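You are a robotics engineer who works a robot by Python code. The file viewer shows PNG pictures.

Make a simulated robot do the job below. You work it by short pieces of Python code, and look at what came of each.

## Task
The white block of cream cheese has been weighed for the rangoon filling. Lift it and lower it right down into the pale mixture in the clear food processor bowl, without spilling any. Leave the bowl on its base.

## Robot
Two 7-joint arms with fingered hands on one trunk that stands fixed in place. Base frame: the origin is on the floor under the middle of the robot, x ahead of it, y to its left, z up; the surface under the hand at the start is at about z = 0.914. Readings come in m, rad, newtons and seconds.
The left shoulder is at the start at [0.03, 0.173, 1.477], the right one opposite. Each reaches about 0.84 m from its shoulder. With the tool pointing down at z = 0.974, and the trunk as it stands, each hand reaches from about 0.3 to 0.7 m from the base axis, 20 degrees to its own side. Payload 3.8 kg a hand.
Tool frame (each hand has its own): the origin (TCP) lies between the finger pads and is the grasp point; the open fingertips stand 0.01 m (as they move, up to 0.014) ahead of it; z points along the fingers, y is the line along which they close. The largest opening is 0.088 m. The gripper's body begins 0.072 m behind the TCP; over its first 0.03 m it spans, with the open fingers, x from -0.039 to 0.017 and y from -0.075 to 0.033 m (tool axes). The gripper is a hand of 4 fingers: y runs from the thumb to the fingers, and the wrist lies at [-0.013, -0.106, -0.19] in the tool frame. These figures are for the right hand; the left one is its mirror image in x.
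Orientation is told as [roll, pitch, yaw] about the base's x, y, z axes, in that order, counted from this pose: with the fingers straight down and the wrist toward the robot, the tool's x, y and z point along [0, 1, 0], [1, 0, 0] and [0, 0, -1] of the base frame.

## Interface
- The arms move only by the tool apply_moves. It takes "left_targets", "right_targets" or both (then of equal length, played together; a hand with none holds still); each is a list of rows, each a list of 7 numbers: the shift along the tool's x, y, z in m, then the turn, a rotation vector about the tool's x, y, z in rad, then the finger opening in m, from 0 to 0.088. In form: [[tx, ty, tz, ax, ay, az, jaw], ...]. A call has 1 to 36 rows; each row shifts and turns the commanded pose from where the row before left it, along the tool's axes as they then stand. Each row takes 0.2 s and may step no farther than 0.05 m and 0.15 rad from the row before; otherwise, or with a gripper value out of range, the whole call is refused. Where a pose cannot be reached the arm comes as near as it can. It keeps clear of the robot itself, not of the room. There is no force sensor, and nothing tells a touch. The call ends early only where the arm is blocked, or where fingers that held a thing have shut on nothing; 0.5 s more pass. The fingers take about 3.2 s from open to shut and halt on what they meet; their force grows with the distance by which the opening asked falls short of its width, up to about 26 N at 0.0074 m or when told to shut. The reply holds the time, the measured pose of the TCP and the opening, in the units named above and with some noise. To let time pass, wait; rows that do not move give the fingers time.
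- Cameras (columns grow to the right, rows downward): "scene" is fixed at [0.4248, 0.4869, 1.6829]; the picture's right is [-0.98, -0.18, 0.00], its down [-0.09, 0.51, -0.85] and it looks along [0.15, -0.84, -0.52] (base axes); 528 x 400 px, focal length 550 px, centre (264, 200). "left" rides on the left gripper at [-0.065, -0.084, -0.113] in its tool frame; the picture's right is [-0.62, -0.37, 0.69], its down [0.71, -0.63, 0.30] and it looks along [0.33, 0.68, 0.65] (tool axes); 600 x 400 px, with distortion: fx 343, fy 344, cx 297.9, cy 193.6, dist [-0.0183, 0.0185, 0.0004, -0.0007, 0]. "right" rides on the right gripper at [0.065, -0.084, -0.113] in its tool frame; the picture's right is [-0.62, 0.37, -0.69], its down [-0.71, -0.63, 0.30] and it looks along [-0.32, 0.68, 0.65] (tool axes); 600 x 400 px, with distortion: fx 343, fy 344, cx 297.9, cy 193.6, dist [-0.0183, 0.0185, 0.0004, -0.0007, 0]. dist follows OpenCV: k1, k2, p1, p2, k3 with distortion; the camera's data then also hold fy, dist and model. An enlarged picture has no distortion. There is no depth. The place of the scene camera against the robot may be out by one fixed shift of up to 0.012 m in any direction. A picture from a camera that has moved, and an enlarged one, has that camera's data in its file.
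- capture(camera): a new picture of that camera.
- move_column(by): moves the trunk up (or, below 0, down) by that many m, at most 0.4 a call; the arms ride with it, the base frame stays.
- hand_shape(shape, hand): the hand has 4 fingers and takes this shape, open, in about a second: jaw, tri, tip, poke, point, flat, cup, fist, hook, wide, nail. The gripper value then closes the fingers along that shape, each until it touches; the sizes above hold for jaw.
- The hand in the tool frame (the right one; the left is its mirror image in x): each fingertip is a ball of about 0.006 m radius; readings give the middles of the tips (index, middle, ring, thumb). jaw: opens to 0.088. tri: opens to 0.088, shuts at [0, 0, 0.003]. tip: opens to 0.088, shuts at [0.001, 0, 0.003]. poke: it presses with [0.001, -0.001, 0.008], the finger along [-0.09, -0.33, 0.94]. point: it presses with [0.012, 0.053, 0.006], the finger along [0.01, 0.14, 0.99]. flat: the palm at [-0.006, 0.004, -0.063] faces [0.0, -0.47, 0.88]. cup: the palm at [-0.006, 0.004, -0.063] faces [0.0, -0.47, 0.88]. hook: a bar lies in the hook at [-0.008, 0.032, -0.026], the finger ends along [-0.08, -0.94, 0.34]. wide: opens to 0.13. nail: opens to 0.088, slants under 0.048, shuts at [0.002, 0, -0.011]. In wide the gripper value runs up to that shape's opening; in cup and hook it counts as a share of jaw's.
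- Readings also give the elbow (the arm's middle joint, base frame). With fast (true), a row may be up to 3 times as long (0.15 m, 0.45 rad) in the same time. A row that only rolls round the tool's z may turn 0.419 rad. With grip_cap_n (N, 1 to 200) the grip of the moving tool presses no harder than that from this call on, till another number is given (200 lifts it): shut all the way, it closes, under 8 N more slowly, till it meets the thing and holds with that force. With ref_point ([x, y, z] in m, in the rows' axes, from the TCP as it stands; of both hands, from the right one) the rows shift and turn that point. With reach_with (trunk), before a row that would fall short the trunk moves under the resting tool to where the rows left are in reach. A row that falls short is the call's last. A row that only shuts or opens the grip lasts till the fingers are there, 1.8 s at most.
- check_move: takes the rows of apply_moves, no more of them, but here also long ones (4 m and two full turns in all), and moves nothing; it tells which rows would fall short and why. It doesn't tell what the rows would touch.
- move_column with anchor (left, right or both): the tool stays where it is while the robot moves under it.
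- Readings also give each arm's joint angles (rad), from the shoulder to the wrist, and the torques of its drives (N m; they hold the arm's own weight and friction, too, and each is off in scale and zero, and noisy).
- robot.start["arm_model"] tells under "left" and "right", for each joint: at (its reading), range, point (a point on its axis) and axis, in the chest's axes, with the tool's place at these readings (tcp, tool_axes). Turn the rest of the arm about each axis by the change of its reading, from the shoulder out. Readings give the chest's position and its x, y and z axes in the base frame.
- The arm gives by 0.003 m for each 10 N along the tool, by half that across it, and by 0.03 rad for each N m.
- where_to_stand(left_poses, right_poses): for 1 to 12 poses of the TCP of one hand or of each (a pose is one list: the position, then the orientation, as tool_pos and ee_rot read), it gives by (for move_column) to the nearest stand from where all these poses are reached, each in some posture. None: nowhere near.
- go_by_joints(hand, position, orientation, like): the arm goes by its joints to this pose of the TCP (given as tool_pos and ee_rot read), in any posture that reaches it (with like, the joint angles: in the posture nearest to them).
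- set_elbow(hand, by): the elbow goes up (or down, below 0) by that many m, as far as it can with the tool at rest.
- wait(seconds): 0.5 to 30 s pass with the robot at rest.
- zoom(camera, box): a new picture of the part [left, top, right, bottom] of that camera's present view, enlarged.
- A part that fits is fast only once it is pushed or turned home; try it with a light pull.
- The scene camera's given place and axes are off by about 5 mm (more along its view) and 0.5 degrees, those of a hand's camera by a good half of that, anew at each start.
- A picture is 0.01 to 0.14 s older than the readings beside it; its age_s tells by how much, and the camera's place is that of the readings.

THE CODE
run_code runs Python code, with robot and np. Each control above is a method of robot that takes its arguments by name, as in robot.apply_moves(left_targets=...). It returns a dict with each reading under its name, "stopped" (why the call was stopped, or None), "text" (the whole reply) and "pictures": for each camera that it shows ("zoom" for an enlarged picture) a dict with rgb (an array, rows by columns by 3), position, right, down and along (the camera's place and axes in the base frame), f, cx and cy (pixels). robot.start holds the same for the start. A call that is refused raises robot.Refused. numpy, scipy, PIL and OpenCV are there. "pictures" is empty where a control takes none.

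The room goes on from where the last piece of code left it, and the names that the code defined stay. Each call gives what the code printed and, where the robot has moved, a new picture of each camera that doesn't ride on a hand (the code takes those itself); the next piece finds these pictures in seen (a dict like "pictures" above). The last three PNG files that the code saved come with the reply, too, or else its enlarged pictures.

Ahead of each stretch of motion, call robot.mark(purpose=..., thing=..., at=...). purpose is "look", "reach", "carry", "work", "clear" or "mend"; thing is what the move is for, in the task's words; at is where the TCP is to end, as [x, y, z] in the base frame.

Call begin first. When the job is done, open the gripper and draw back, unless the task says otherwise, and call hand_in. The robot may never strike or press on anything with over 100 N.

Request:
begin()

```text
The code runs in /workdir/runs/start0.
clock: 0.0
left_tool_pos: [0.5908, 0.0893, 1.3818]
left_ee_rot: [0.001, 0.001, 0.0]
left_grip_width: 0.0878
left_shape: jaw
left_fingertips: [[-0.0049, 0.0498, 0.0024], [0.009, 0.0503, 0.0032], [0.0234, 0.0495, -0.0001], [0.001, -0.0504, 0.0004]]
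left_joint angles: [-0.602, 0.707, -0.552, 1.663, -0.342, 0.281, 0.456]
left_joint torques: [-3.45, -14.59, 0.79, -5.57, -0.02, -0.37, 0.03]
left_elbow: [0.2302, 0.1404, 1.7285]
right_tool_pos: [0.5115, -0.3169, 1.4488]
right_ee_rot: [0.001, 0.0, 0.0]
right_grip_width: 0.0878
right_shape: jaw
right_fingertips: [[0.0053, 0.0492, 0.0018], [-0.0087, 0.0503, 0.0034], [-0.0225, 0.0504, -0.0011], [0.0003, -0.0508, 0.0006]]
right_joint angles: [0.391, 0.216, 0.178, 1.822, -0.417, 0.424, -0.03]
right_joint torques: [-2.58, -11.02, 2.08, -4.14, 0.05, -0.61, -0.04]
right_elbow: [0.1273, -0.3092, 1.7554]
trunk travel left (down, up): [-0.484, 0.106]
chest position: [0.0012, -0.0003, 1.4766]
chest axes: [[1.0, 0.0004, -0.0003], [-0.0004, 1.0, 0.0001], [0.0003, -0.0001, 1.0]]
at 0 s; pictures: scene
```

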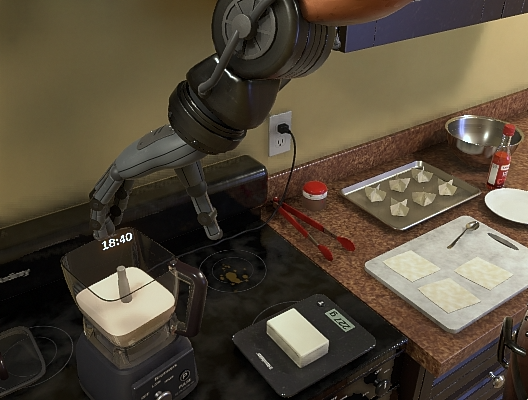

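```python
from PIL import Image
import json
def save(p,name,scale=1):
    im=Image.fromarray(np.asarray(p['rgb']).astype(np.uint8))
    if scale!=1: im=im.resize((int(im.width*scale),int(im.height*scale)),Image.LANCZOS)
    im.save(name)
def meta(p): return {k:(np.round(v,4).tolist() if not isinstance(v,str) else v) for k,v in p.items() if k!='rgb'}
print(robot.start.keys())
print(robot.start['arm_model'])
S0=robot.start['pictures']['scene']; print(meta(S0))
L0=robot.capture(camera='left')['pictures']['left']; print(meta(L0))
R0=robot.capture(camera='right')['pictures']['right']; print(meta(R0))
save(S0,'s0.png',2); save(L0,'l0.png',2); save(R0,'r0.png',2)
```

```text
dict_keys(['stopped', 'text', 'clock', 'left_tool_pos', 'left_ee_rot', 'left_grip_width', 'left_shape', 'left_fingertips', 'left_joint angles', 'left_joint torques', 'left_elbow', 'right_tool_pos', 'right_ee_rot', 'right_grip_width', 'right_shape', 'right_fingertips', 'right_joint angles', 'right_joint torques', 'right_elbow', 'trunk travel left (down, up)', 'chest position', 'chest axes', 'pictures', 'arm_model'])
{'left': {'at': [-0.60284, 0.70738, -0.55083, 1.66365, -0.34139, 0.28047, 0.45518], 'range': [[-2.25147, 2.25147], [-1.46608, 2.05949], [-2.56563, 2.56563], [0.03491, 2.56563], [-2.86234, 2.86234], [-2.00713, 2.00713], [-3.00197, 3.00197]], 'point': [[0.0296, 0.1193, -0.1483], [0.0296, 0.1736, 0.0003], [0.0813, 0.1653, 0.0815], [0.2316, 0.1414, 0.252], [0.3272, 0.1264, 0.2211], [0.4845, 0.1018, 0.0961], [0.5266, 0.1018, 0.0402]], 'axis': [[-0.0003, 0.343, 0.9394], [0.567, 0.7738, -0.2824], [-0.5351, 0.0854, -0.8405], [0.1555, 0.9878, 0.0014], [-0.7771, 0.1214, 0.6175], [0.3507, 0.8983, 0.2646], [-0.6021, -0.0002, 0.7984]], 'slides': [False, False, False, False, False, False, False], 'tcp': [0.5905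, 0.0892, -0.0936], 'tool_axes': [[-0.0004, 1.0, -0.0001], [1.0, 0.0004, 0.0004], [0.0004, -0.0001, -1.0]]}, 'right': {'at': [0.3913, 0.21694, 0.17855, 1.82177, -0.41644, 0.42359, -0.02897], 'range': [[-2.25147, 2.25147], [-1.46608, 2.05949], [-2.56563, 2.56563], [0.03491, 2.56563], [-2.86234, 2.86234], [-2.00713, 2.00713], [-3.00197, 3.00197]], 'point': [[0.0296, -0.1191, -0.1483], [0.0296, -0.1733, 0.0003], [0.0488, -0.2132, 0.0863], [0.1276, -0.3103, 0.2775], [0.2264, -0.3266, 0.2599], [0.4038, -0.3289, 0.1627], [0.446, -0.3289, 0.1068]], 'axis': [[0.0003, 0.3428, -0.9394], [0.3814, 0.8684, 0.317], [0.1988, -0.4119, 0.8893], [0.215, 0.9036, 0.3705], [0.8769, -0.0116, -0.4806], [0.0227, 0.9996, 0.0173], [0.602, 0.0002, -0.7985]], 'slides': [False, False, False, False, False, False, False], 'tcp': [0.5098, -0.3163, -0.0271], 'tool_axes': [[-0.0004, 1.0, -0.0001], [1.0, 0.0004, 0.0002], [0.0002, -0.0001, -1.0]]}}
{'position': [0.4248, 0.4869, 1.6829], 'right': [-0.9841, -0.1774, 0.0], 'down': [-0.0922, 0.5114, -0.8544], 'along': [0.1515, -0.8408, -0.5196], 'f': 549.5, 'cx': 264.0, 'cy': 200.0, 'age_s': 0.023}
{'position': [0.5085, 0.0251, 1.496], 'right': [-0.3674, -0.6219, -0.6916], 'down': [-0.6317, 0.7126, -0.3051], 'along': [0.6826, 0.3249, -0.6547], 'f': 343.0, 'cx': 297.9, 'cy': 193.6, 'fy': 344.0, 'dist': [-0.0183, 0.0185, 0.0004, -0.0007, 0.0], 'model': 'radial', 'age_s': 0.015}
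{'position': [0.4256, -0.2519, 1.5629], 'right': [0.3705, -0.6198, 0.6917], 'down': [-0.6286, -0.7156, -0.3046], 'along': [0.6838, -0.322, -0.6548], 'f': 343.0, 'cx': 297.9, 'cy': 193.6, 'fy': 344.0, 'dist': [-0.0183, 0.0185, 0.0004, -0.0007, 0.0], 'model': 'radial', 'age_s': 0.027}
at 0 s; pictures: s0.png, l0.png, r0.png
```

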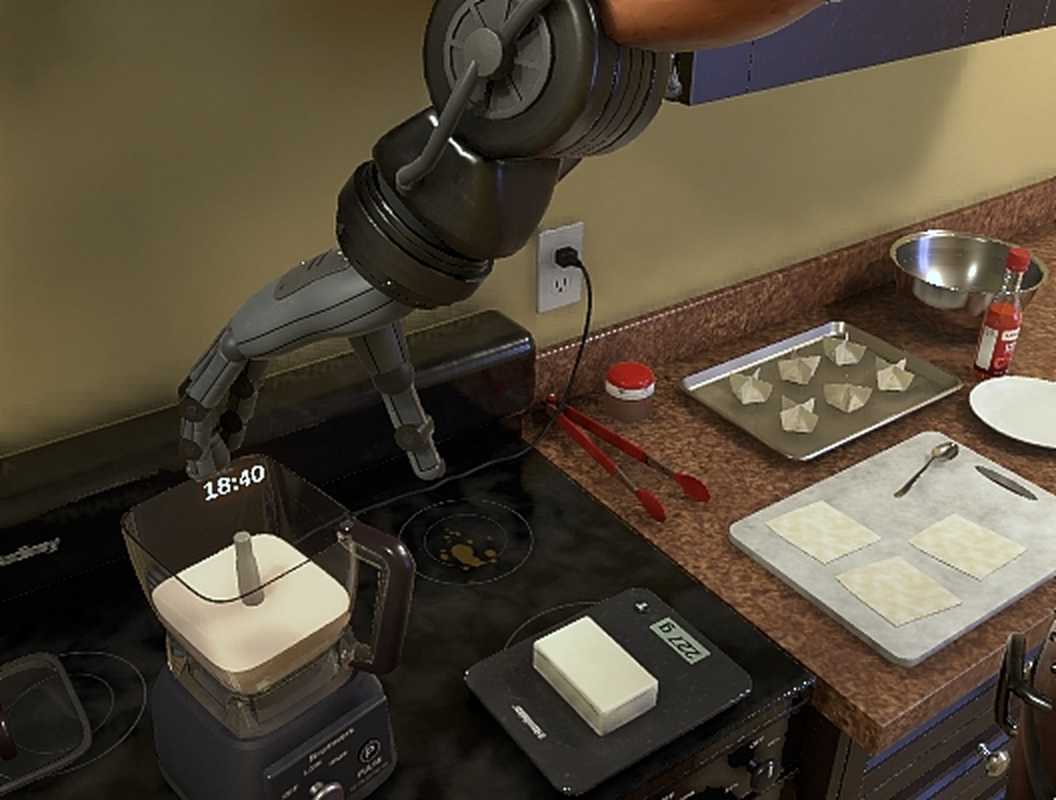

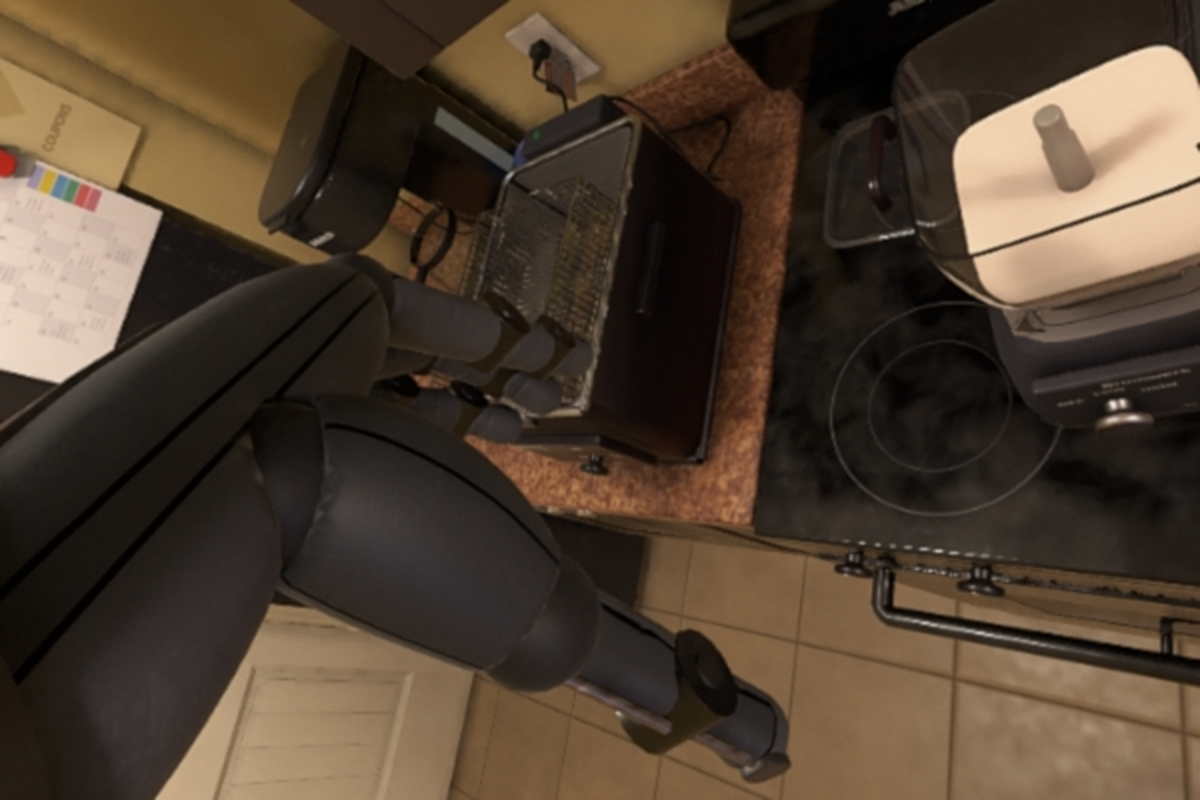

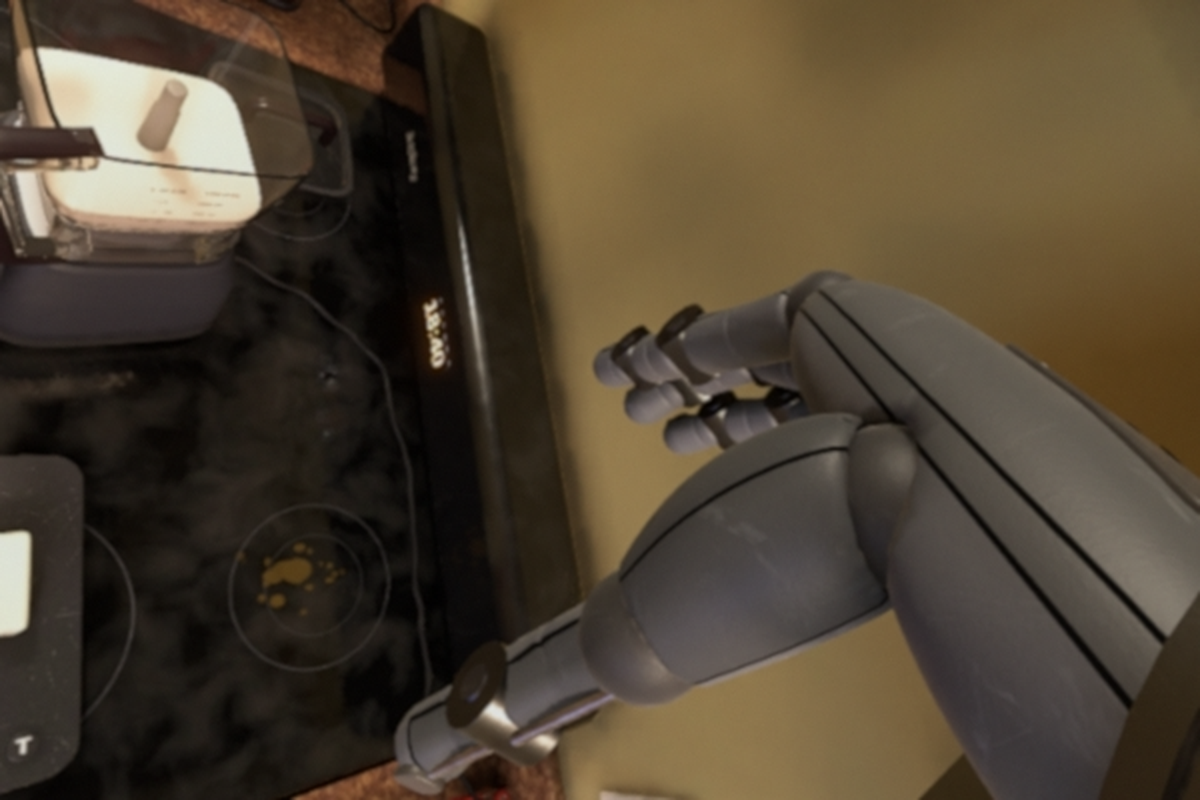

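```python
Zb=robot.zoom(camera='scene',box=[40,210,220,400])['pictures']['zoom']; print(meta(Zb),Zb['rgb'].shape)
Zc=robot.zoom(camera='scene',box=[220,280,390,400])['pictures']['zoom']; print(meta(Zc),Zc['rgb'].shape)
Zl=robot.zoom(camera='left',box=[400,0,600,230])['pictures']['zoom']; print(meta(Zl),Zl['rgb'].shape)
save(Zb,'zb.png',2); save(Zc,'zc.png',2); save(Zl,'zl.png',2)
```

```text
{'position': [0.4248, 0.4869, 1.6829], 'right': [-0.9841, -0.1774, 0.0], 'down': [-0.0922, 0.5114, -0.8544], 'along': [0.1515, -0.8408, -0.5196], 'f': 1156.8, 'cx': 546.1, 'cy': -21.1, 'age_s': 0.023} (400, 528, 3)
{'position': [0.4248, 0.4869, 1.6829], 'right': [-0.9841, -0.1774, 0.0], 'down': [-0.0922, 0.5114, -0.8544], 'along': [0.1515, -0.8408, -0.5196], 'f': 1706.7, 'cx': 136.7, 'cy': -221.2, 'age_s': 0.023} (400, 528, 3)
{'position': [0.5085, 0.0251, 1.496], 'right': [-0.3674, -0.6219, -0.6916], 'down': [-0.6317, 0.7126, -0.3051], 'along': [0.6826, 0.3249, -0.6547], 'f': 588.6, 'cx': 58.0, 'cy': 333.1, 'age_s': 0.015} (396, 600, 3)
at 0 s; pictures: zb.png, zc.png, zl.png
```

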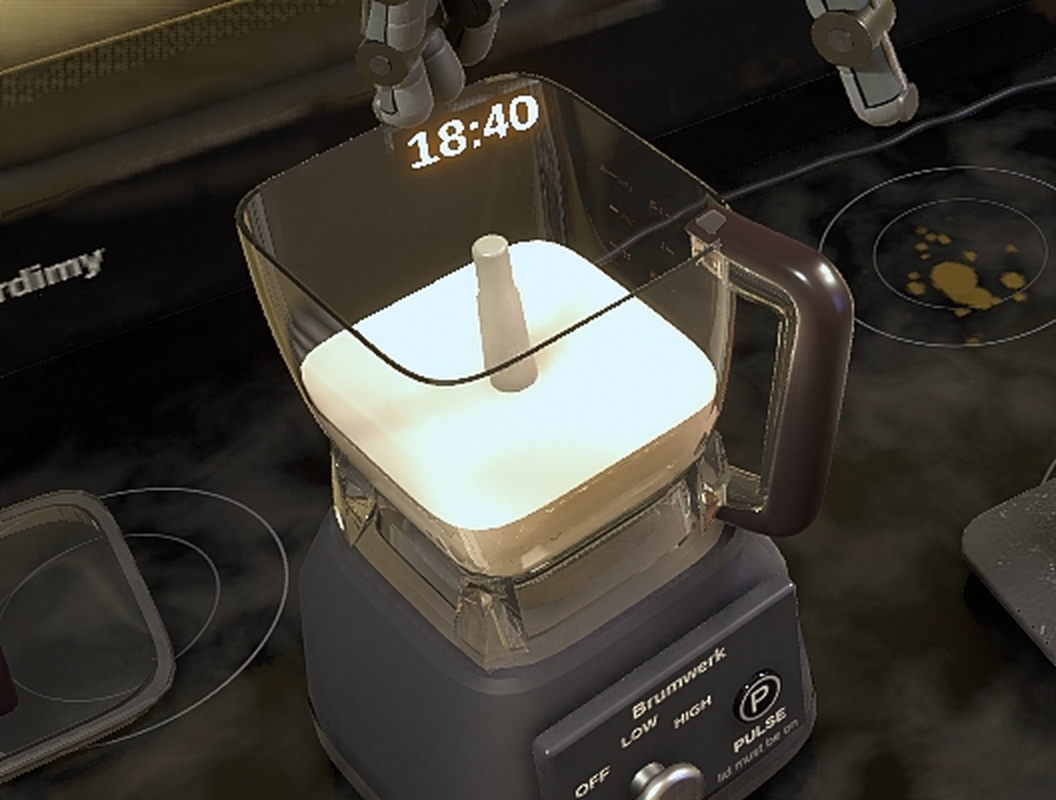

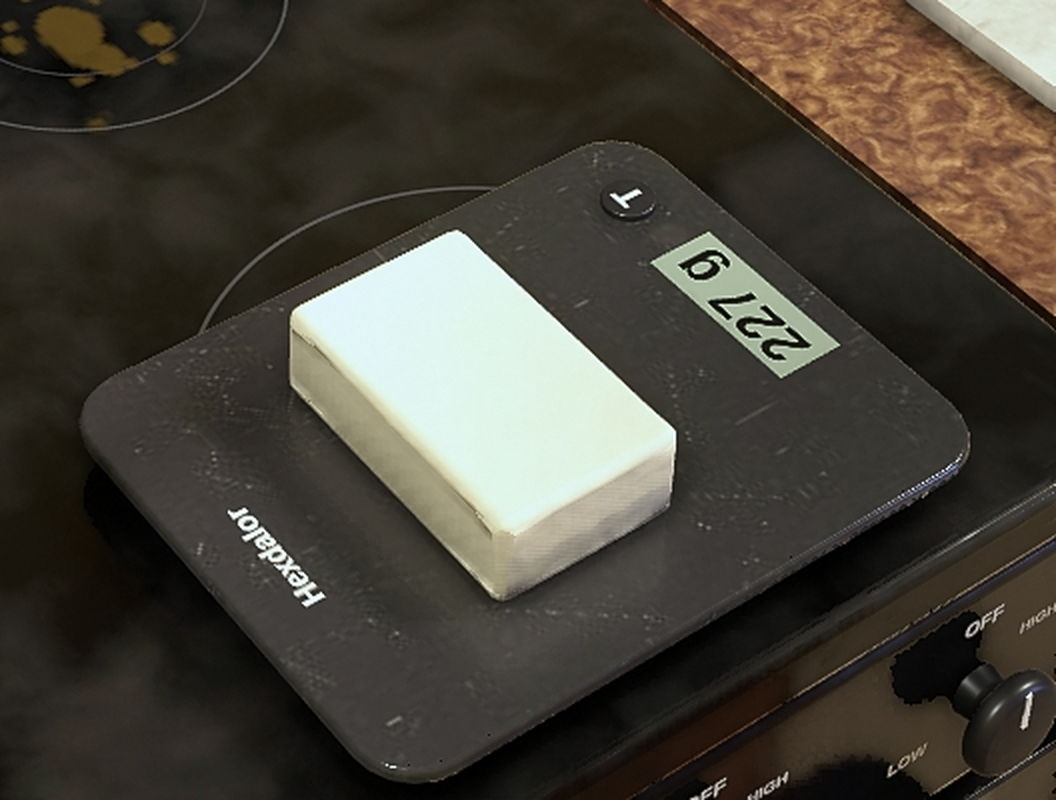

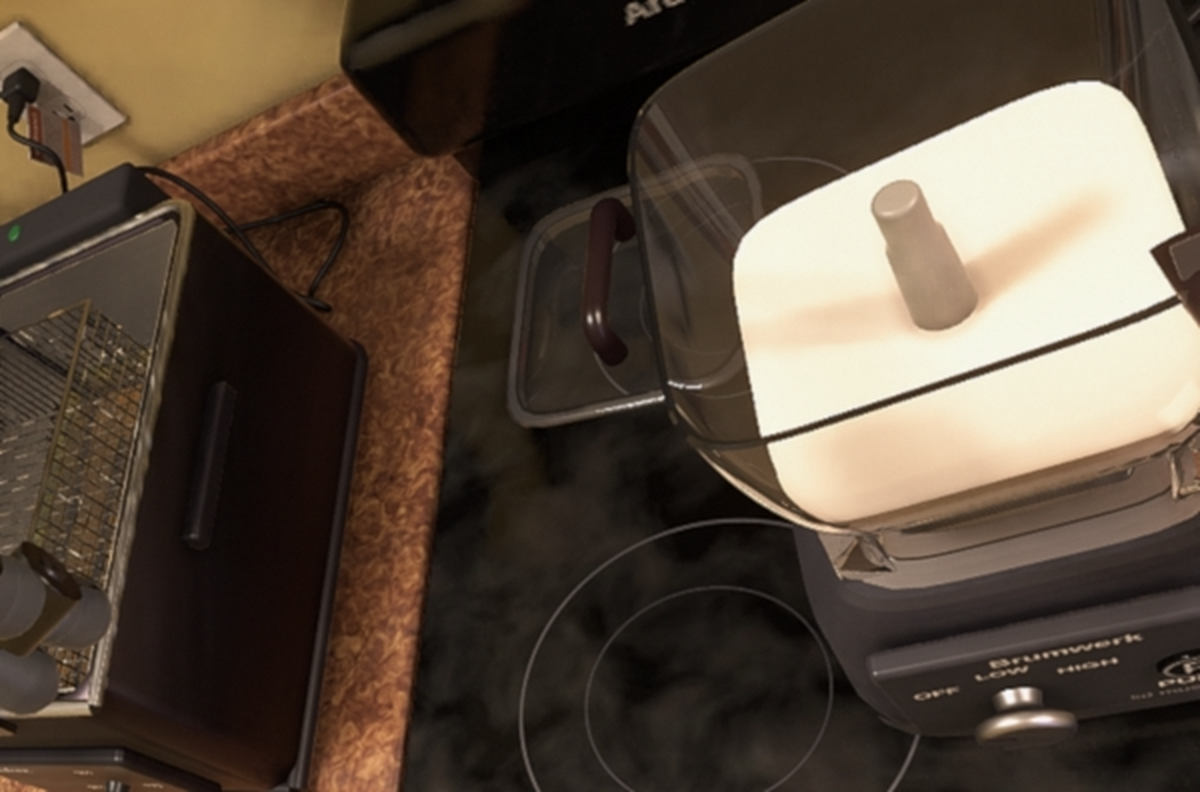

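```python
import cv2
from scipy.spatial.transform import Rotation as Rot
from scipy.optimize import least_squares
def ray(p,u,v):
    if 'dist' in p and p['dist'] is not None:
        K=np.array([[p['f'],0,p['cx']],[0,p.get('fy',p['f']),p['cy']],[0,0,1]])
        x,y=cv2.undistortPoints(np.array([[[u,v]]],float),K,np.array(p['dist'],float))[0,0]
    else: x=(u-p['cx'])/p['f']; y=(v-p['cy'])/p['f']
    d=np.array(p['along'])+x*np.array(p['right'])+y*np.array(p['down'])
    return np.array(p['position']),d/np.linalg.norm(d)
def proj(p,X):
    X=np.atleast_2d(X)-np.array(p['position'])
    z=X@np.array(p['along']); x=X@np.array(p['right'])/z; y=X@np.array(p['down'])/z
    if 'dist' in p and p['dist'] is not None:
        k1,k2,p1,p2,k3=p['dist']; r=x*x+y*y; s=1+k1*r+k2*r*r+k3*r**3
        x,y=x*s+2*p1*x*y+p2*(r+2*x*x), y*s+p1*(r+2*y*y)+2*p2*x*y
    return np.c_[p['cx']+p['f']*x,p['cy']+p.get('fy',p['f'])*y]
def tri(obs):
    A=np.zeros((3,3));b=np.zeros(3);rs=[]
    for p,u,v in obs:
        o,d=ray(p,u,v);M=np.eye(3)-np.outer(d,d);A+=M;b+=M@o;rs.append((o,M))
    X=np.linalg.solve(A,b)
    return X.round(4),[round(float(np.linalg.norm(M@(X-o))),4) for o,M in rs]
def onz(p,u,v,z):
    o,d=ray(p,u,v);return o+d*(z-o[2])/d[2]
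print('spindle top',tri([(Zb,245,122),(Zl,448,99.5),(R0,88,44.5)]))
print('T button',tri([(Zc,313.5,99),(R0,11,373)]))
print('stain',tri([(Zb,477,139),(R0,146,285)]))
print('block far-right top corner',tri([(Zc,228,115),(R0,13,316)]))
print('block far-left top corner',tri([(Zc,146,157),(R0,15,266)]))
Zr=robot.zoom(camera='right',box=[0,0,200,140])['pictures']['zoom']; print(meta(Zr),Zr['rgb'].shape)
Zr2=robot.zoom(camera='right',box=[0,220,150,400])['pictures']['zoom']; print(meta(Zr2),Zr2['rgb'].shape)
save(Zr,'zr.png',2); save(Zr2,'zr2.png',2)
```

```text
spindle top (array([ 0.7348, -0.0977,  1.1748]), [0.0104, 0.0033, 0.0079])
T button (array([ 0.4528, -0.3291,  0.9558]), [0.0065, 0.0065])
stain (array([ 0.6456, -0.3948,  0.9392]), [0.0091, 0.0091])
block far-right top corner (array([ 0.4997, -0.2788,  0.9793]), [0.0076, 0.0076])
block far-left top corner (array([ 0.543 , -0.2342,  0.9799]), [0.0064, 0.0064])
{'position': [0.4256, -0.2519, 1.5629], 'right': [0.3705, -0.6198, 0.6917], 'down': [-0.6286, -0.7156, -0.3046], 'along': [0.6838, -0.322, -0.6548], 'f': 966.7, 'cx': 858.3, 'cy': 546.4, 'age_s': 0.027} (396, 600, 3)
{'position': [0.4256, -0.2519, 1.5629], 'right': [0.3705, -0.6198, 0.6917], 'down': [-0.6286, -0.7156, -0.3046], 'along': [0.6838, -0.322, -0.6548], 'f': 753.6, 'cx': 693.6, 'cy': -57.9, 'age_s': 0.027} (396, 600, 3)
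at 0 s; pictures: zr.png, zr2.png
```

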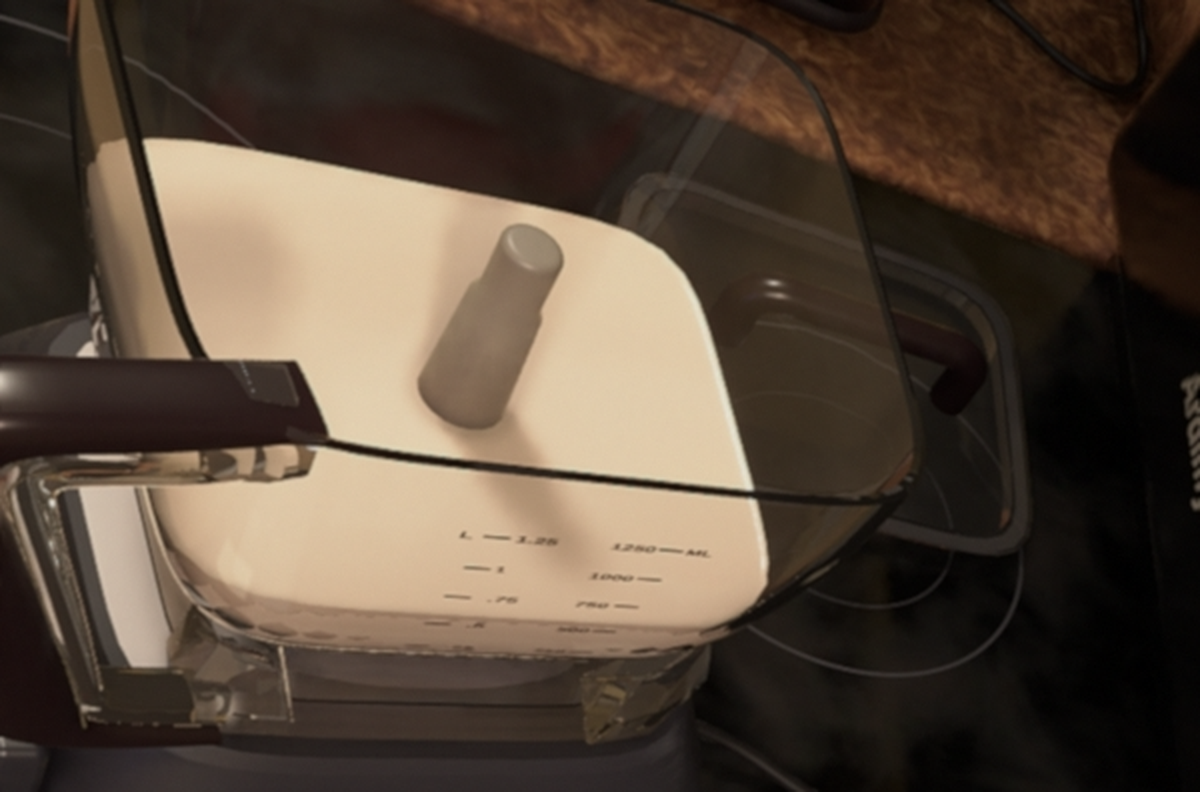

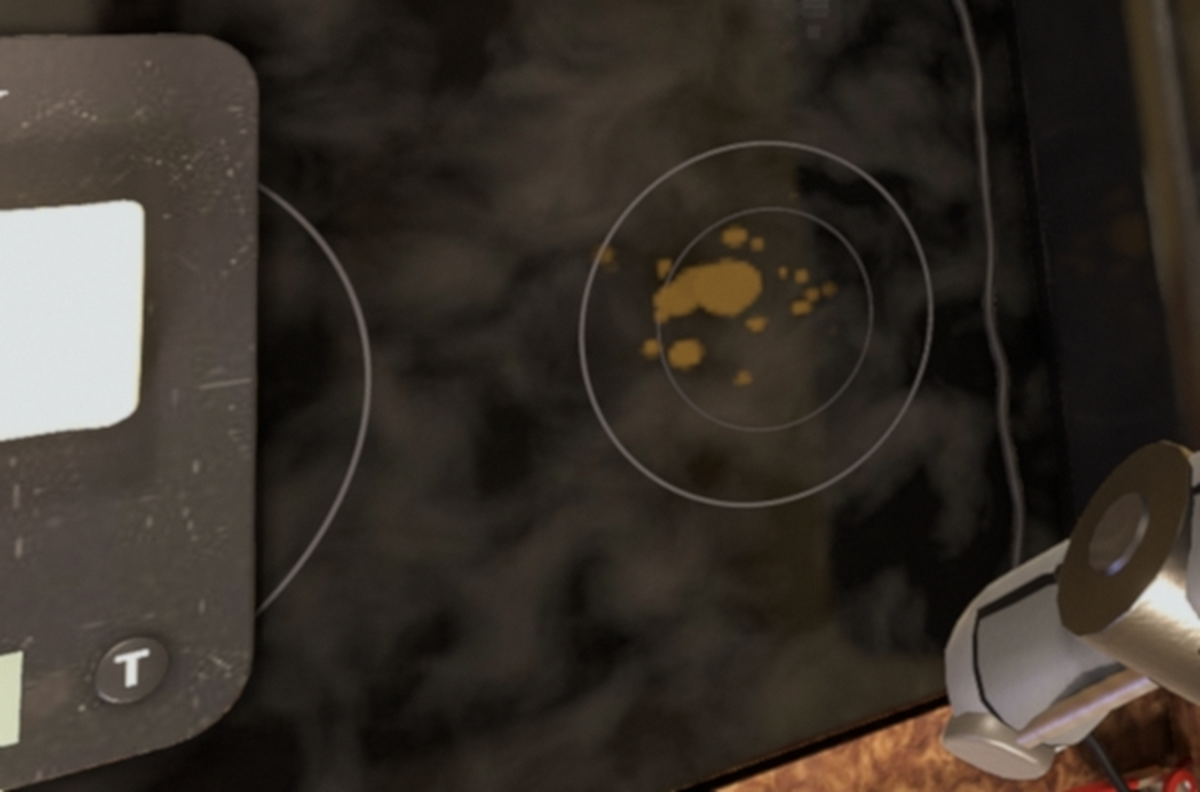

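```python
def toolR(rot):
    return Rot.from_euler('xyz',rot).as_matrix()@np.array([[0,1,0],[1,0,0],[0,0,-1.]]).T
st=robot.start
def tips(r,h):
    return np.array(r[h+'_tool_pos'])+np.array(r[h+'_fingertips'])@toolR(r[h+'_ee_rot']).T
from PIL import ImageDraw
def draw(p,name,pts=None,lines=None,scale=2):
    im=Image.fromarray(np.asarray(p['rgb']).astype(np.uint8)); im=im.resize((im.width*scale,im.height*scale),Image.LANCZOS)
    d=ImageDraw.Draw(im)
    if pts is not None:
        for u,v in proj(p,pts)*scale: d.ellipse([u-3,v-3,u+3,v+3],outline=(255,0,0))
    for i,L in enumerate(lines or []):
        d.line([tuple(x) for x in proj(p,L)*scale],fill=[(0,255,0),(255,0,0),(0,128,255),(255,0,255)][i%4])
    im.save(name)
Zh=robot.zoom(camera='scene',box=[70,120,250,256])['pictures']['zoom']
draw(Zh,'zh.png',tips(st,'left'))
Zk=robot.zoom(camera='scene',box=[110,325,210,400])['pictures']['zoom']
draw(Zk,'zk.png')
draw(R0,'r0.png',tips(st,'right'))
print(meta(Zh),meta(Zk))
```

```text
{'position': [0.4248, 0.4869, 1.6829], 'right': [-0.9841, -0.1774, 0.0], 'down': [-0.0922, 0.5114, -0.8544], 'along': [0.1515, -0.8408, -0.5196], 'f': 1611.9, 'cx': 569.1, 'cy': 235.2, 'age_s': 0.023} {'position': [0.4248, 0.4869, 1.6829], 'right': [-0.9841, -0.1774, 0.0], 'down': [-0.0922, 0.5114, -0.8544], 'along': [0.1515, -0.8408, -0.5196], 'f': 2901.3, 'cx': 813.1, 'cy': -656.0, 'age_s': 0.023}
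at 0 s; pictures: zh.png, zk.png, r0.png
```

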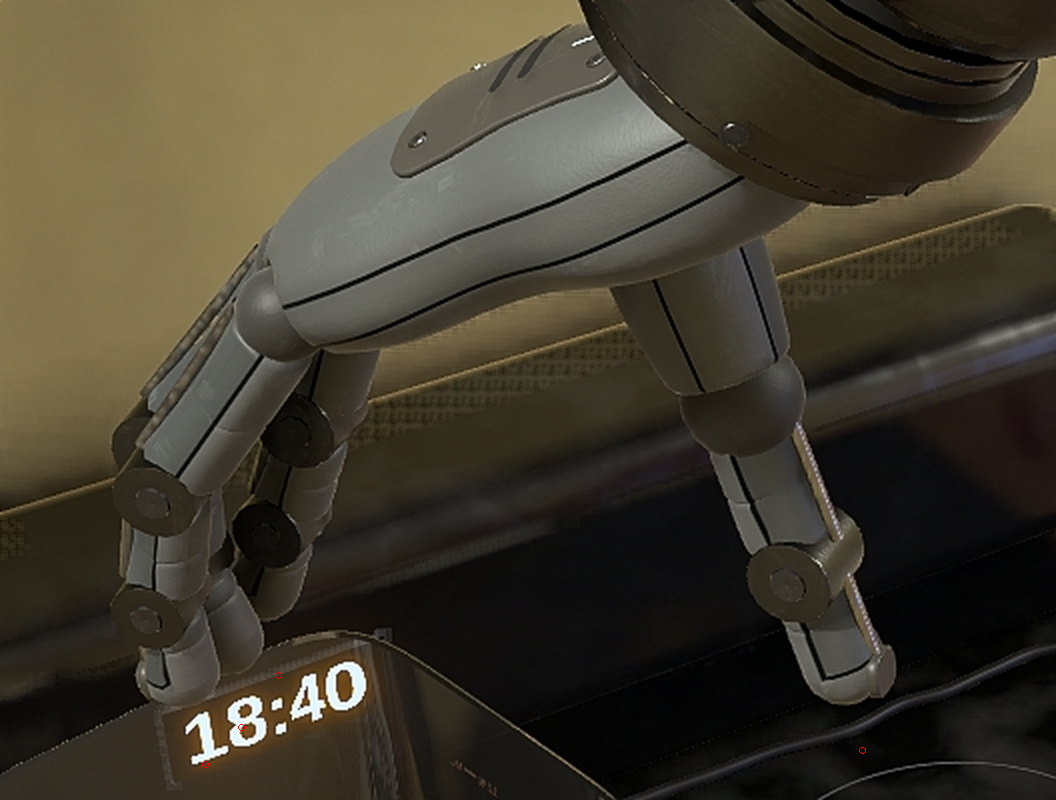

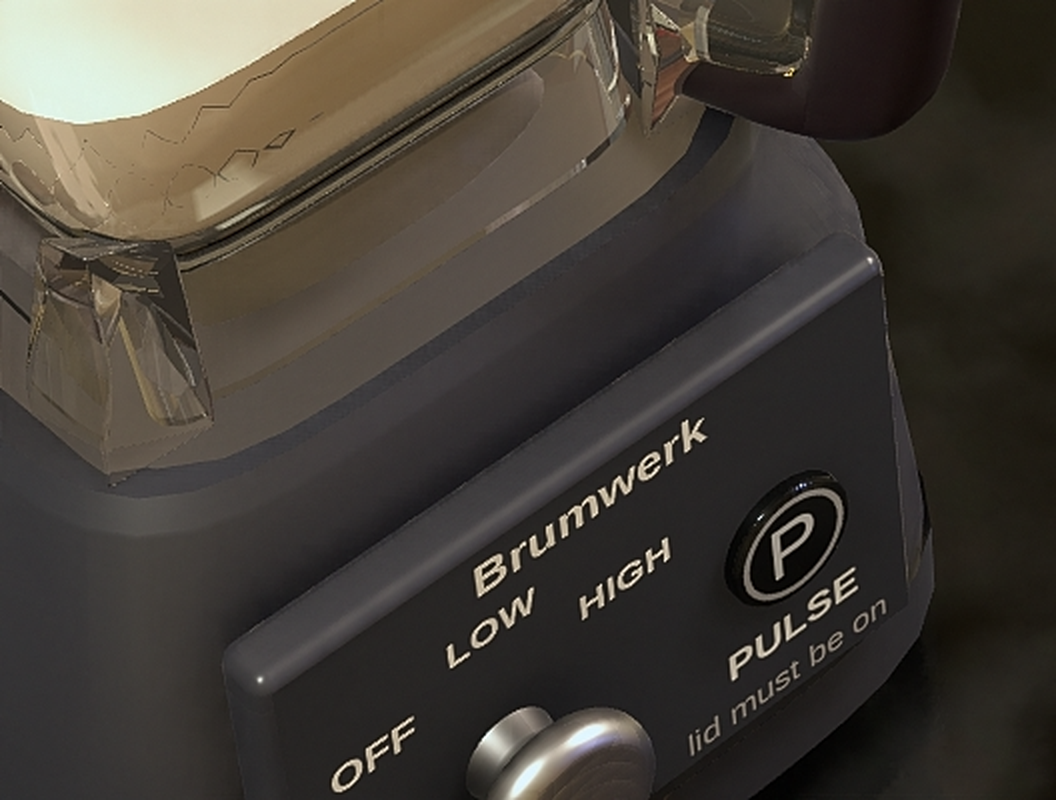

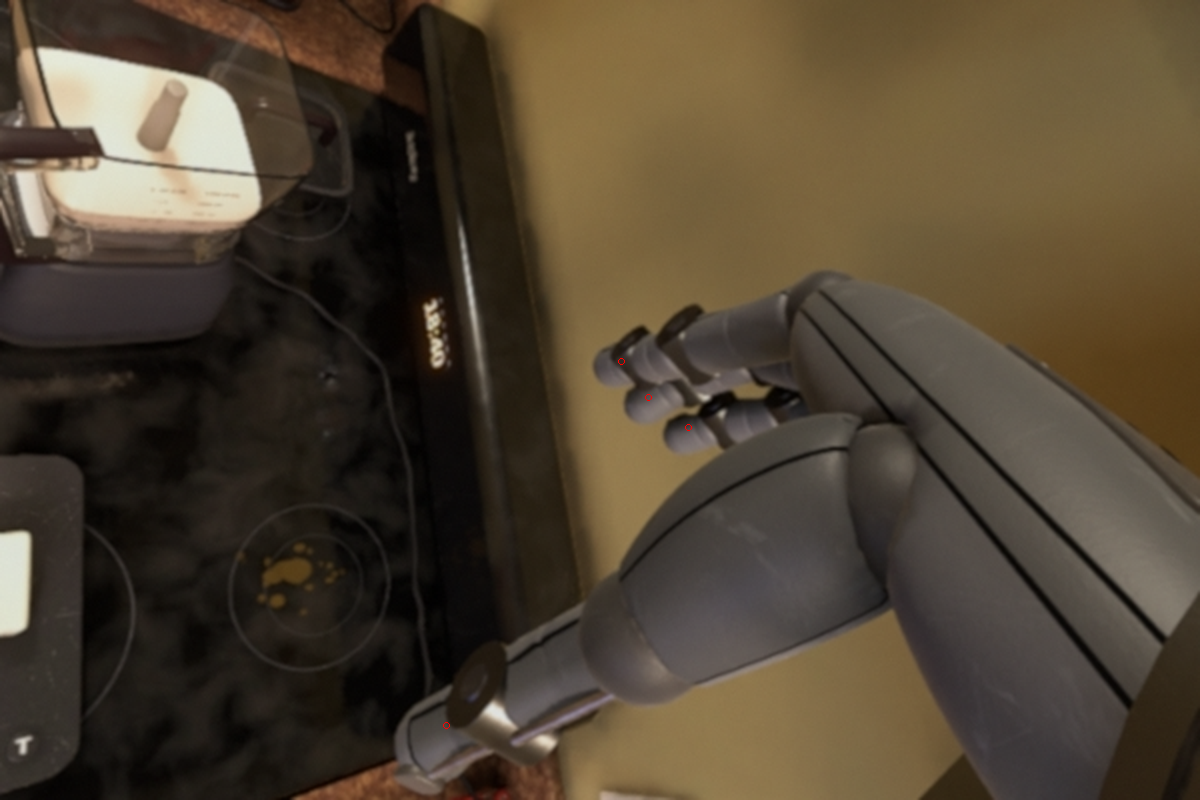

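```python
def corr(p,c):
    # c: rotvec (camera axes), shift (camera axes)
    A=np.array([p['right'],p['down'],p['along']],float).T
    B=A@Rot.from_rotvec(c[:3]).as_matrix()
    q=dict(p); q['position']=np.array(p['position'])+A@c[3:]; q['right'],q['down'],q['along']=B.T
    return q
# camera id: 0 scene,1 left,2 right ; px in 2x
tracks={
 'sp_top':[(0,Zb,490,244),(1,Zl,896,199),(2,Zr,532,249)],
 'sp_base':[(0,Zb,514,377),(1,Zl,944,301),(2,Zr,464,391)],
 'dot':[(0,Zc,156,34),(2,Zr2,686,353)],
 'dot2':[(0,Zc,13,45),(2,Zr2,735,237)],
 'dot3':[(0,Zc,97,123),(2,Zr2,606,256)],
 'T':[(0,Zc,627,197),(2,Zr2,131,668)],
 'lcd1':[(0,Zc,651,263),(2,Zr2,22,652)],
 'lcd2':[(0,Zc,710,232),(2,Zr2,19,742)],
 'O':[(0,Zk,346,777),(1,Zl,922,696)],
 'B':[(0,Zk,487,575),(1,Zl,1000,664)],
 'k':[(0,Zk,694,435),(1,Zl,1133,637)],
 'P':[(0,Zk,793,544),(1,Zl,1190,672)],
}
tl=tips(st,'left');tr_=tips(st,'right')
known=[(0,Zh,268,587,tl[0]),(0,Zh,227,638,tl[1]),(0,Zh,182,670,tl[2]),(0,Zh,838,667,tl[3]),
 (2,R0,614,367,tr_[0]),(2,R0,645,402,tr_[1]),(2,R0,685,433,tr_[2]),(2,R0,432,738,tr_[3]),
 (1,L0,569,358,tl[0]),(1,L0,540,394,tl[1]),(1,L0,501,424,tl[2]),(1,L0,752,728,tl[3])]
def BA(tracks,known,verbose=True):
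    names=list(tracks)
    X0=np.array([tri([(p,u/2,v/2) for c,p,u,v in tracks[n]])[0] for n in names])
    def res(x):
        C=x[:18].reshape(3,6);X=x[18:].reshape(-1,3);r=[]
        r+=list(C[0]/[.007,.007,.007,.008,.008,.01])
        for i in(1,2): r+=list(C[i]/[.004,.004,.004,.0025,.0025,.003])
        for n,P in zip(names,X):
            for c,p,u,v in tracks[n]:
                q=corr(p,C[c]);d=np.linalg.norm(P-q['position'])
                r+=list((proj(q,P)[0]-[u/2,v/2])/p['f']*d/0.0008)
        for c,p,u,v,P in known:
            q=corr(p,C[c]);d=np.linalg.norm(P-q['position'])
            r+=list((proj(q,P)[0]-[u/2,v/2])/p['f']*d/0.0015)
        return np.array(r)
    s=least_squares(res,np.r_[np.zeros(18),X0.ravel()],x_scale=0.01)
    C=s.x[:18].reshape(3,6);X=s.x[18:].reshape(-1,3)
    sd=np.sqrt(np.diag(np.linalg.inv(s.jac.T@s.jac)))[18:].reshape(-1,3)
    if verbose:
        print(C.round(4),s.cost)
        for n,P,e in zip(names,X,sd):print(n,P.round(4),e.round(4))
        print(s.fun[18:].round(1))
    return C,dict(zip(names,X))
C,PX=BA(tracks,known)
```

```text
[[-0.004   0.0053 -0.0069  0.0008  0.0112 -0.0028]
 [-0.0003 -0.0016  0.0001  0.0017  0.0027  0.0021]
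 [-0.0003  0.0005 -0.0012  0.0015 -0.0013  0.0015]] 10.846032976402968
sp_top [ 0.7374 -0.096   1.1634] [0.0018 0.0014 0.0024]
sp_base [ 0.7378 -0.0962  1.1043] [0.002  0.0014 0.0029]
dot [ 0.6195 -0.4085  0.9134] [0.0025 0.0032 0.0061]
dot2 [ 0.6665 -0.3933  0.9135] [0.0027 0.0031 0.006 ]
dot3 [ 0.629  -0.3588  0.9137] [0.0024 0.0028 0.0058]
T [ 0.4498 -0.3335  0.9334] [0.0018 0.0024 0.0054]
lcd1 [ 0.4402 -0.3082  0.9303] [0.0017 0.0022 0.0053]
lcd2 [ 0.4233 -0.3255  0.9304] [0.0018 0.0023 0.0054]
O [ 0.6903 -0.009   0.9943] [0.0021 0.0015 0.0042]
B [ 0.6751 -0.0314  1.0133] [0.002  0.0015 0.004 ]
k [ 0.6547 -0.0613  1.0135] [0.0019 0.0016 0.0041]
P [ 0.6434 -0.0666  0.9867] [0.0019 0.0017 0.0045]
[ 0.9  1.2 -0.  -0.7  0.4 -0.6 -1.1 -1.3  0.   0.8 -0.4  0.8 -0.2 -0.1
 -0.1  0.1  0.1  0.   0.1 -0.1  0.2  0.1  0.1 -0.1  0.5  0.1  0.1 -0.2
 -0.  -0.  -0.   0.  -0.4 -0.  -0.1  0.2  0.1  0.  -0.  -0.1  0.7  0.3
 -0.4 -0.4 -0.1 -0.   0.   0.  -0.3 -0.1  0.1  0.1 -0.9  0.1 -0.5  0.
  0.5  0.3  0.3 -0.4  0.3 -0.1 -0.3  0.  -0.2 -0.2  0.4 -0.1  0.7 -0.4
  0.6 -0.2  0.7  0.7 -0.8  0.8]
at 0 s; pictures: none, as the robot has not moved
```

```python
cZb,cZc,cZl,cZr,cZr2=corr(Zb,C[0]),corr(Zc,C[0]),corr(Zl,C[1]),corr(Zr,C[2]),corr(Zr2,C[2])
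def boxpts(x,z0=0.931):
    cx,cy,a,L,W,H=x
    e=np.array([np.cos(a),np.sin(a),0]);n=np.array([-np.sin(a),np.cos(a),0]);c=np.array([cx,cy,z0])
    return np.array([c+i*L/2*e+j*W/2*n+[0,0,k*H] for k in(1,0) for i,j in[(1,1),(1,-1),(-1,-1),(-1,1)]])
ob={0:(289,310),1:(457,227),2:(678,431),3:(503,536),4:(290,386),7:(500,604),6:(672,505)}
s=least_squares(lambda x:np.concatenate([proj(cZc,boxpts(x)[i])[0]*2-o for i,o in ob.items()]),[.5,-.22,-.7,.11,.065,.03])
print('block',s.x.round(4),np.degrees(s.x[2]),s.fun.round(1)); BX=s.x
print(proj(cZr2,boxpts(BX))*2)
def rr(x,n=12):
    cx,cy,z,a,hx,hy,r=x;P=[]
    for k,(i,j) in enumerate([(1,1),(-1,1),(-1,-1),(1,-1)]):
        for t in np.linspace(k*np.pi/2,(k+1)*np.pi/2,n): P.append([i*(hx-r)+r*np.cos(t),j*(hy-r)+r*np.sin(t),0])
    P.append(P[0]); return np.array(P)@Rot.from_euler('z',a).as_matrix().T+[cx,cy,z]
def sdf(x,P):
    cx,cy,z,a,hx,hy,r=x
    q=np.abs((np.atleast_2d(P)-[cx,cy,z])@Rot.from_euler('z',a).as_matrix())[:,:2]-[hx-r,hy-r]
    return np.linalg.norm(np.maximum(q,0),axis=1)+np.minimum(q.max(1),0)-r
mix=[(cZb,u,v) for u,v in[(302,370),(330,338),(400,300),(460,270),(540,241),(580,256),(640,299),(700,345),(716,380),(690,419),(600,472),(520,518),(475,529),(430,510),(370,460),(320,411)]]+\
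 [(cZl,u,v) for u,v in[(734,270),(760,220),(850,175),(980,116),(1085,81),(1135,110),(1170,195),(745,360),(765,440),(795,502),(840,522),(1000,480),(1130,445)]]+\
 [(cZr,u,v) for u,v in[(180,139),(300,158),(450,188),(600,219),(680,270),(720,370),(750,480),(765,580)]]
rim=[(cZb,u,v) for u,v in[(239,215),(260,184),(330,148),(470,86),(520,74),(560,88),(640,143),(700,190),(680,268),(600,314),(520,359),(450,383),(400,368),(340,320),(270,259)]]+\
 [(cZl,u,v) for u,v in[(632,160),(650,96),(720,47),(790,8),(645,280),(668,400),(730,446),(800,432),(950,380),(1100,329),(1170,303)]]+\
 [(cZr,u,v) for u,v in[(110,20),(140,170),(180,320),(340,444),(500,468),(700,489),(840,501),(915,460),(895,340),(850,180),(800,70),(740,30),(670,3)]]
out=[]
for pts,z in((mix,1.104),(rim,1.2)):
    s=least_squares(lambda x:sdf(x,[onz(p,u/2,v/2,x[2]) for p,u,v in pts]),[.737,-.096,z,-.6,.08,.08,.025])
    print(s.x.round(4),np.degrees(s.x[3]),(s.fun*1000).round(1)); out.append(s.x)
MIX,RIM=out
for p,n in((cZb,'zb'),(cZl,'zl'),(cZr,'zr')): draw(p,n+'.png',lines=[rr(MIX),rr(RIM)])
```

```text
block [ 0.4843 -0.2219 -0.7795  0.1019  0.0631  0.0292] -44.66080217139389 [-0.6  2.5  1.1  1.3  1.3  2.1  1.2 -5.4 -2.7 -1.6 -0.5  0.4  0.1  1.1]
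[[ 144.6507959   202.44158735]
 [ 138.80940271  413.9276838 ]
 [-383.47989488  492.54514272]
 [-355.58817536  239.00111949]
 [ 130.84899342  217.38728916]
 [ 124.77957308  420.79862489]
 [-375.01929784  496.89898886]
 [-348.73819254  254.88281943]]
[ 0.7377 -0.0959  1.1043 -0.5903  0.0644  0.0574  0.0255] -33.8219944934794 [ 1.1  0.8  1.1  0.3  2.   0.   0.8  0.6 -1.1  0.2 -0.8 -1.1  0.9  0.5
  1.9  1.2 -1.1  0.3 -1.  -1.   0.3 -1.  -0.9  0.2 -1.  -1.7  1.   0.7
  1.3 -1.  -0.3 -0.4 -0.4  0.  -0.7 -0.9 -0.9]
[ 0.7384 -0.0961  1.1769 -0.6006  0.0715  0.0634  0.0243] -34.41388186669487 [ 0.2  0.7  1.6  0.1  1.5 -0.4  0.1 -1.6 -0.7  0.   0.3  0.3 -0.9  0.5
  1.  -0.6  0.8  0.   0.3  0.9 -0.4 -0.   0.7 -0.1 -0.5 -0.4 -0.   0.6
 -0.1  0.1  1.2  0.8 -0.3 -1.8 -1.  -1.1 -0.5 -1.3 -0. ]
at 0 s; pictures: zb.png, zl.png, zr.png
```

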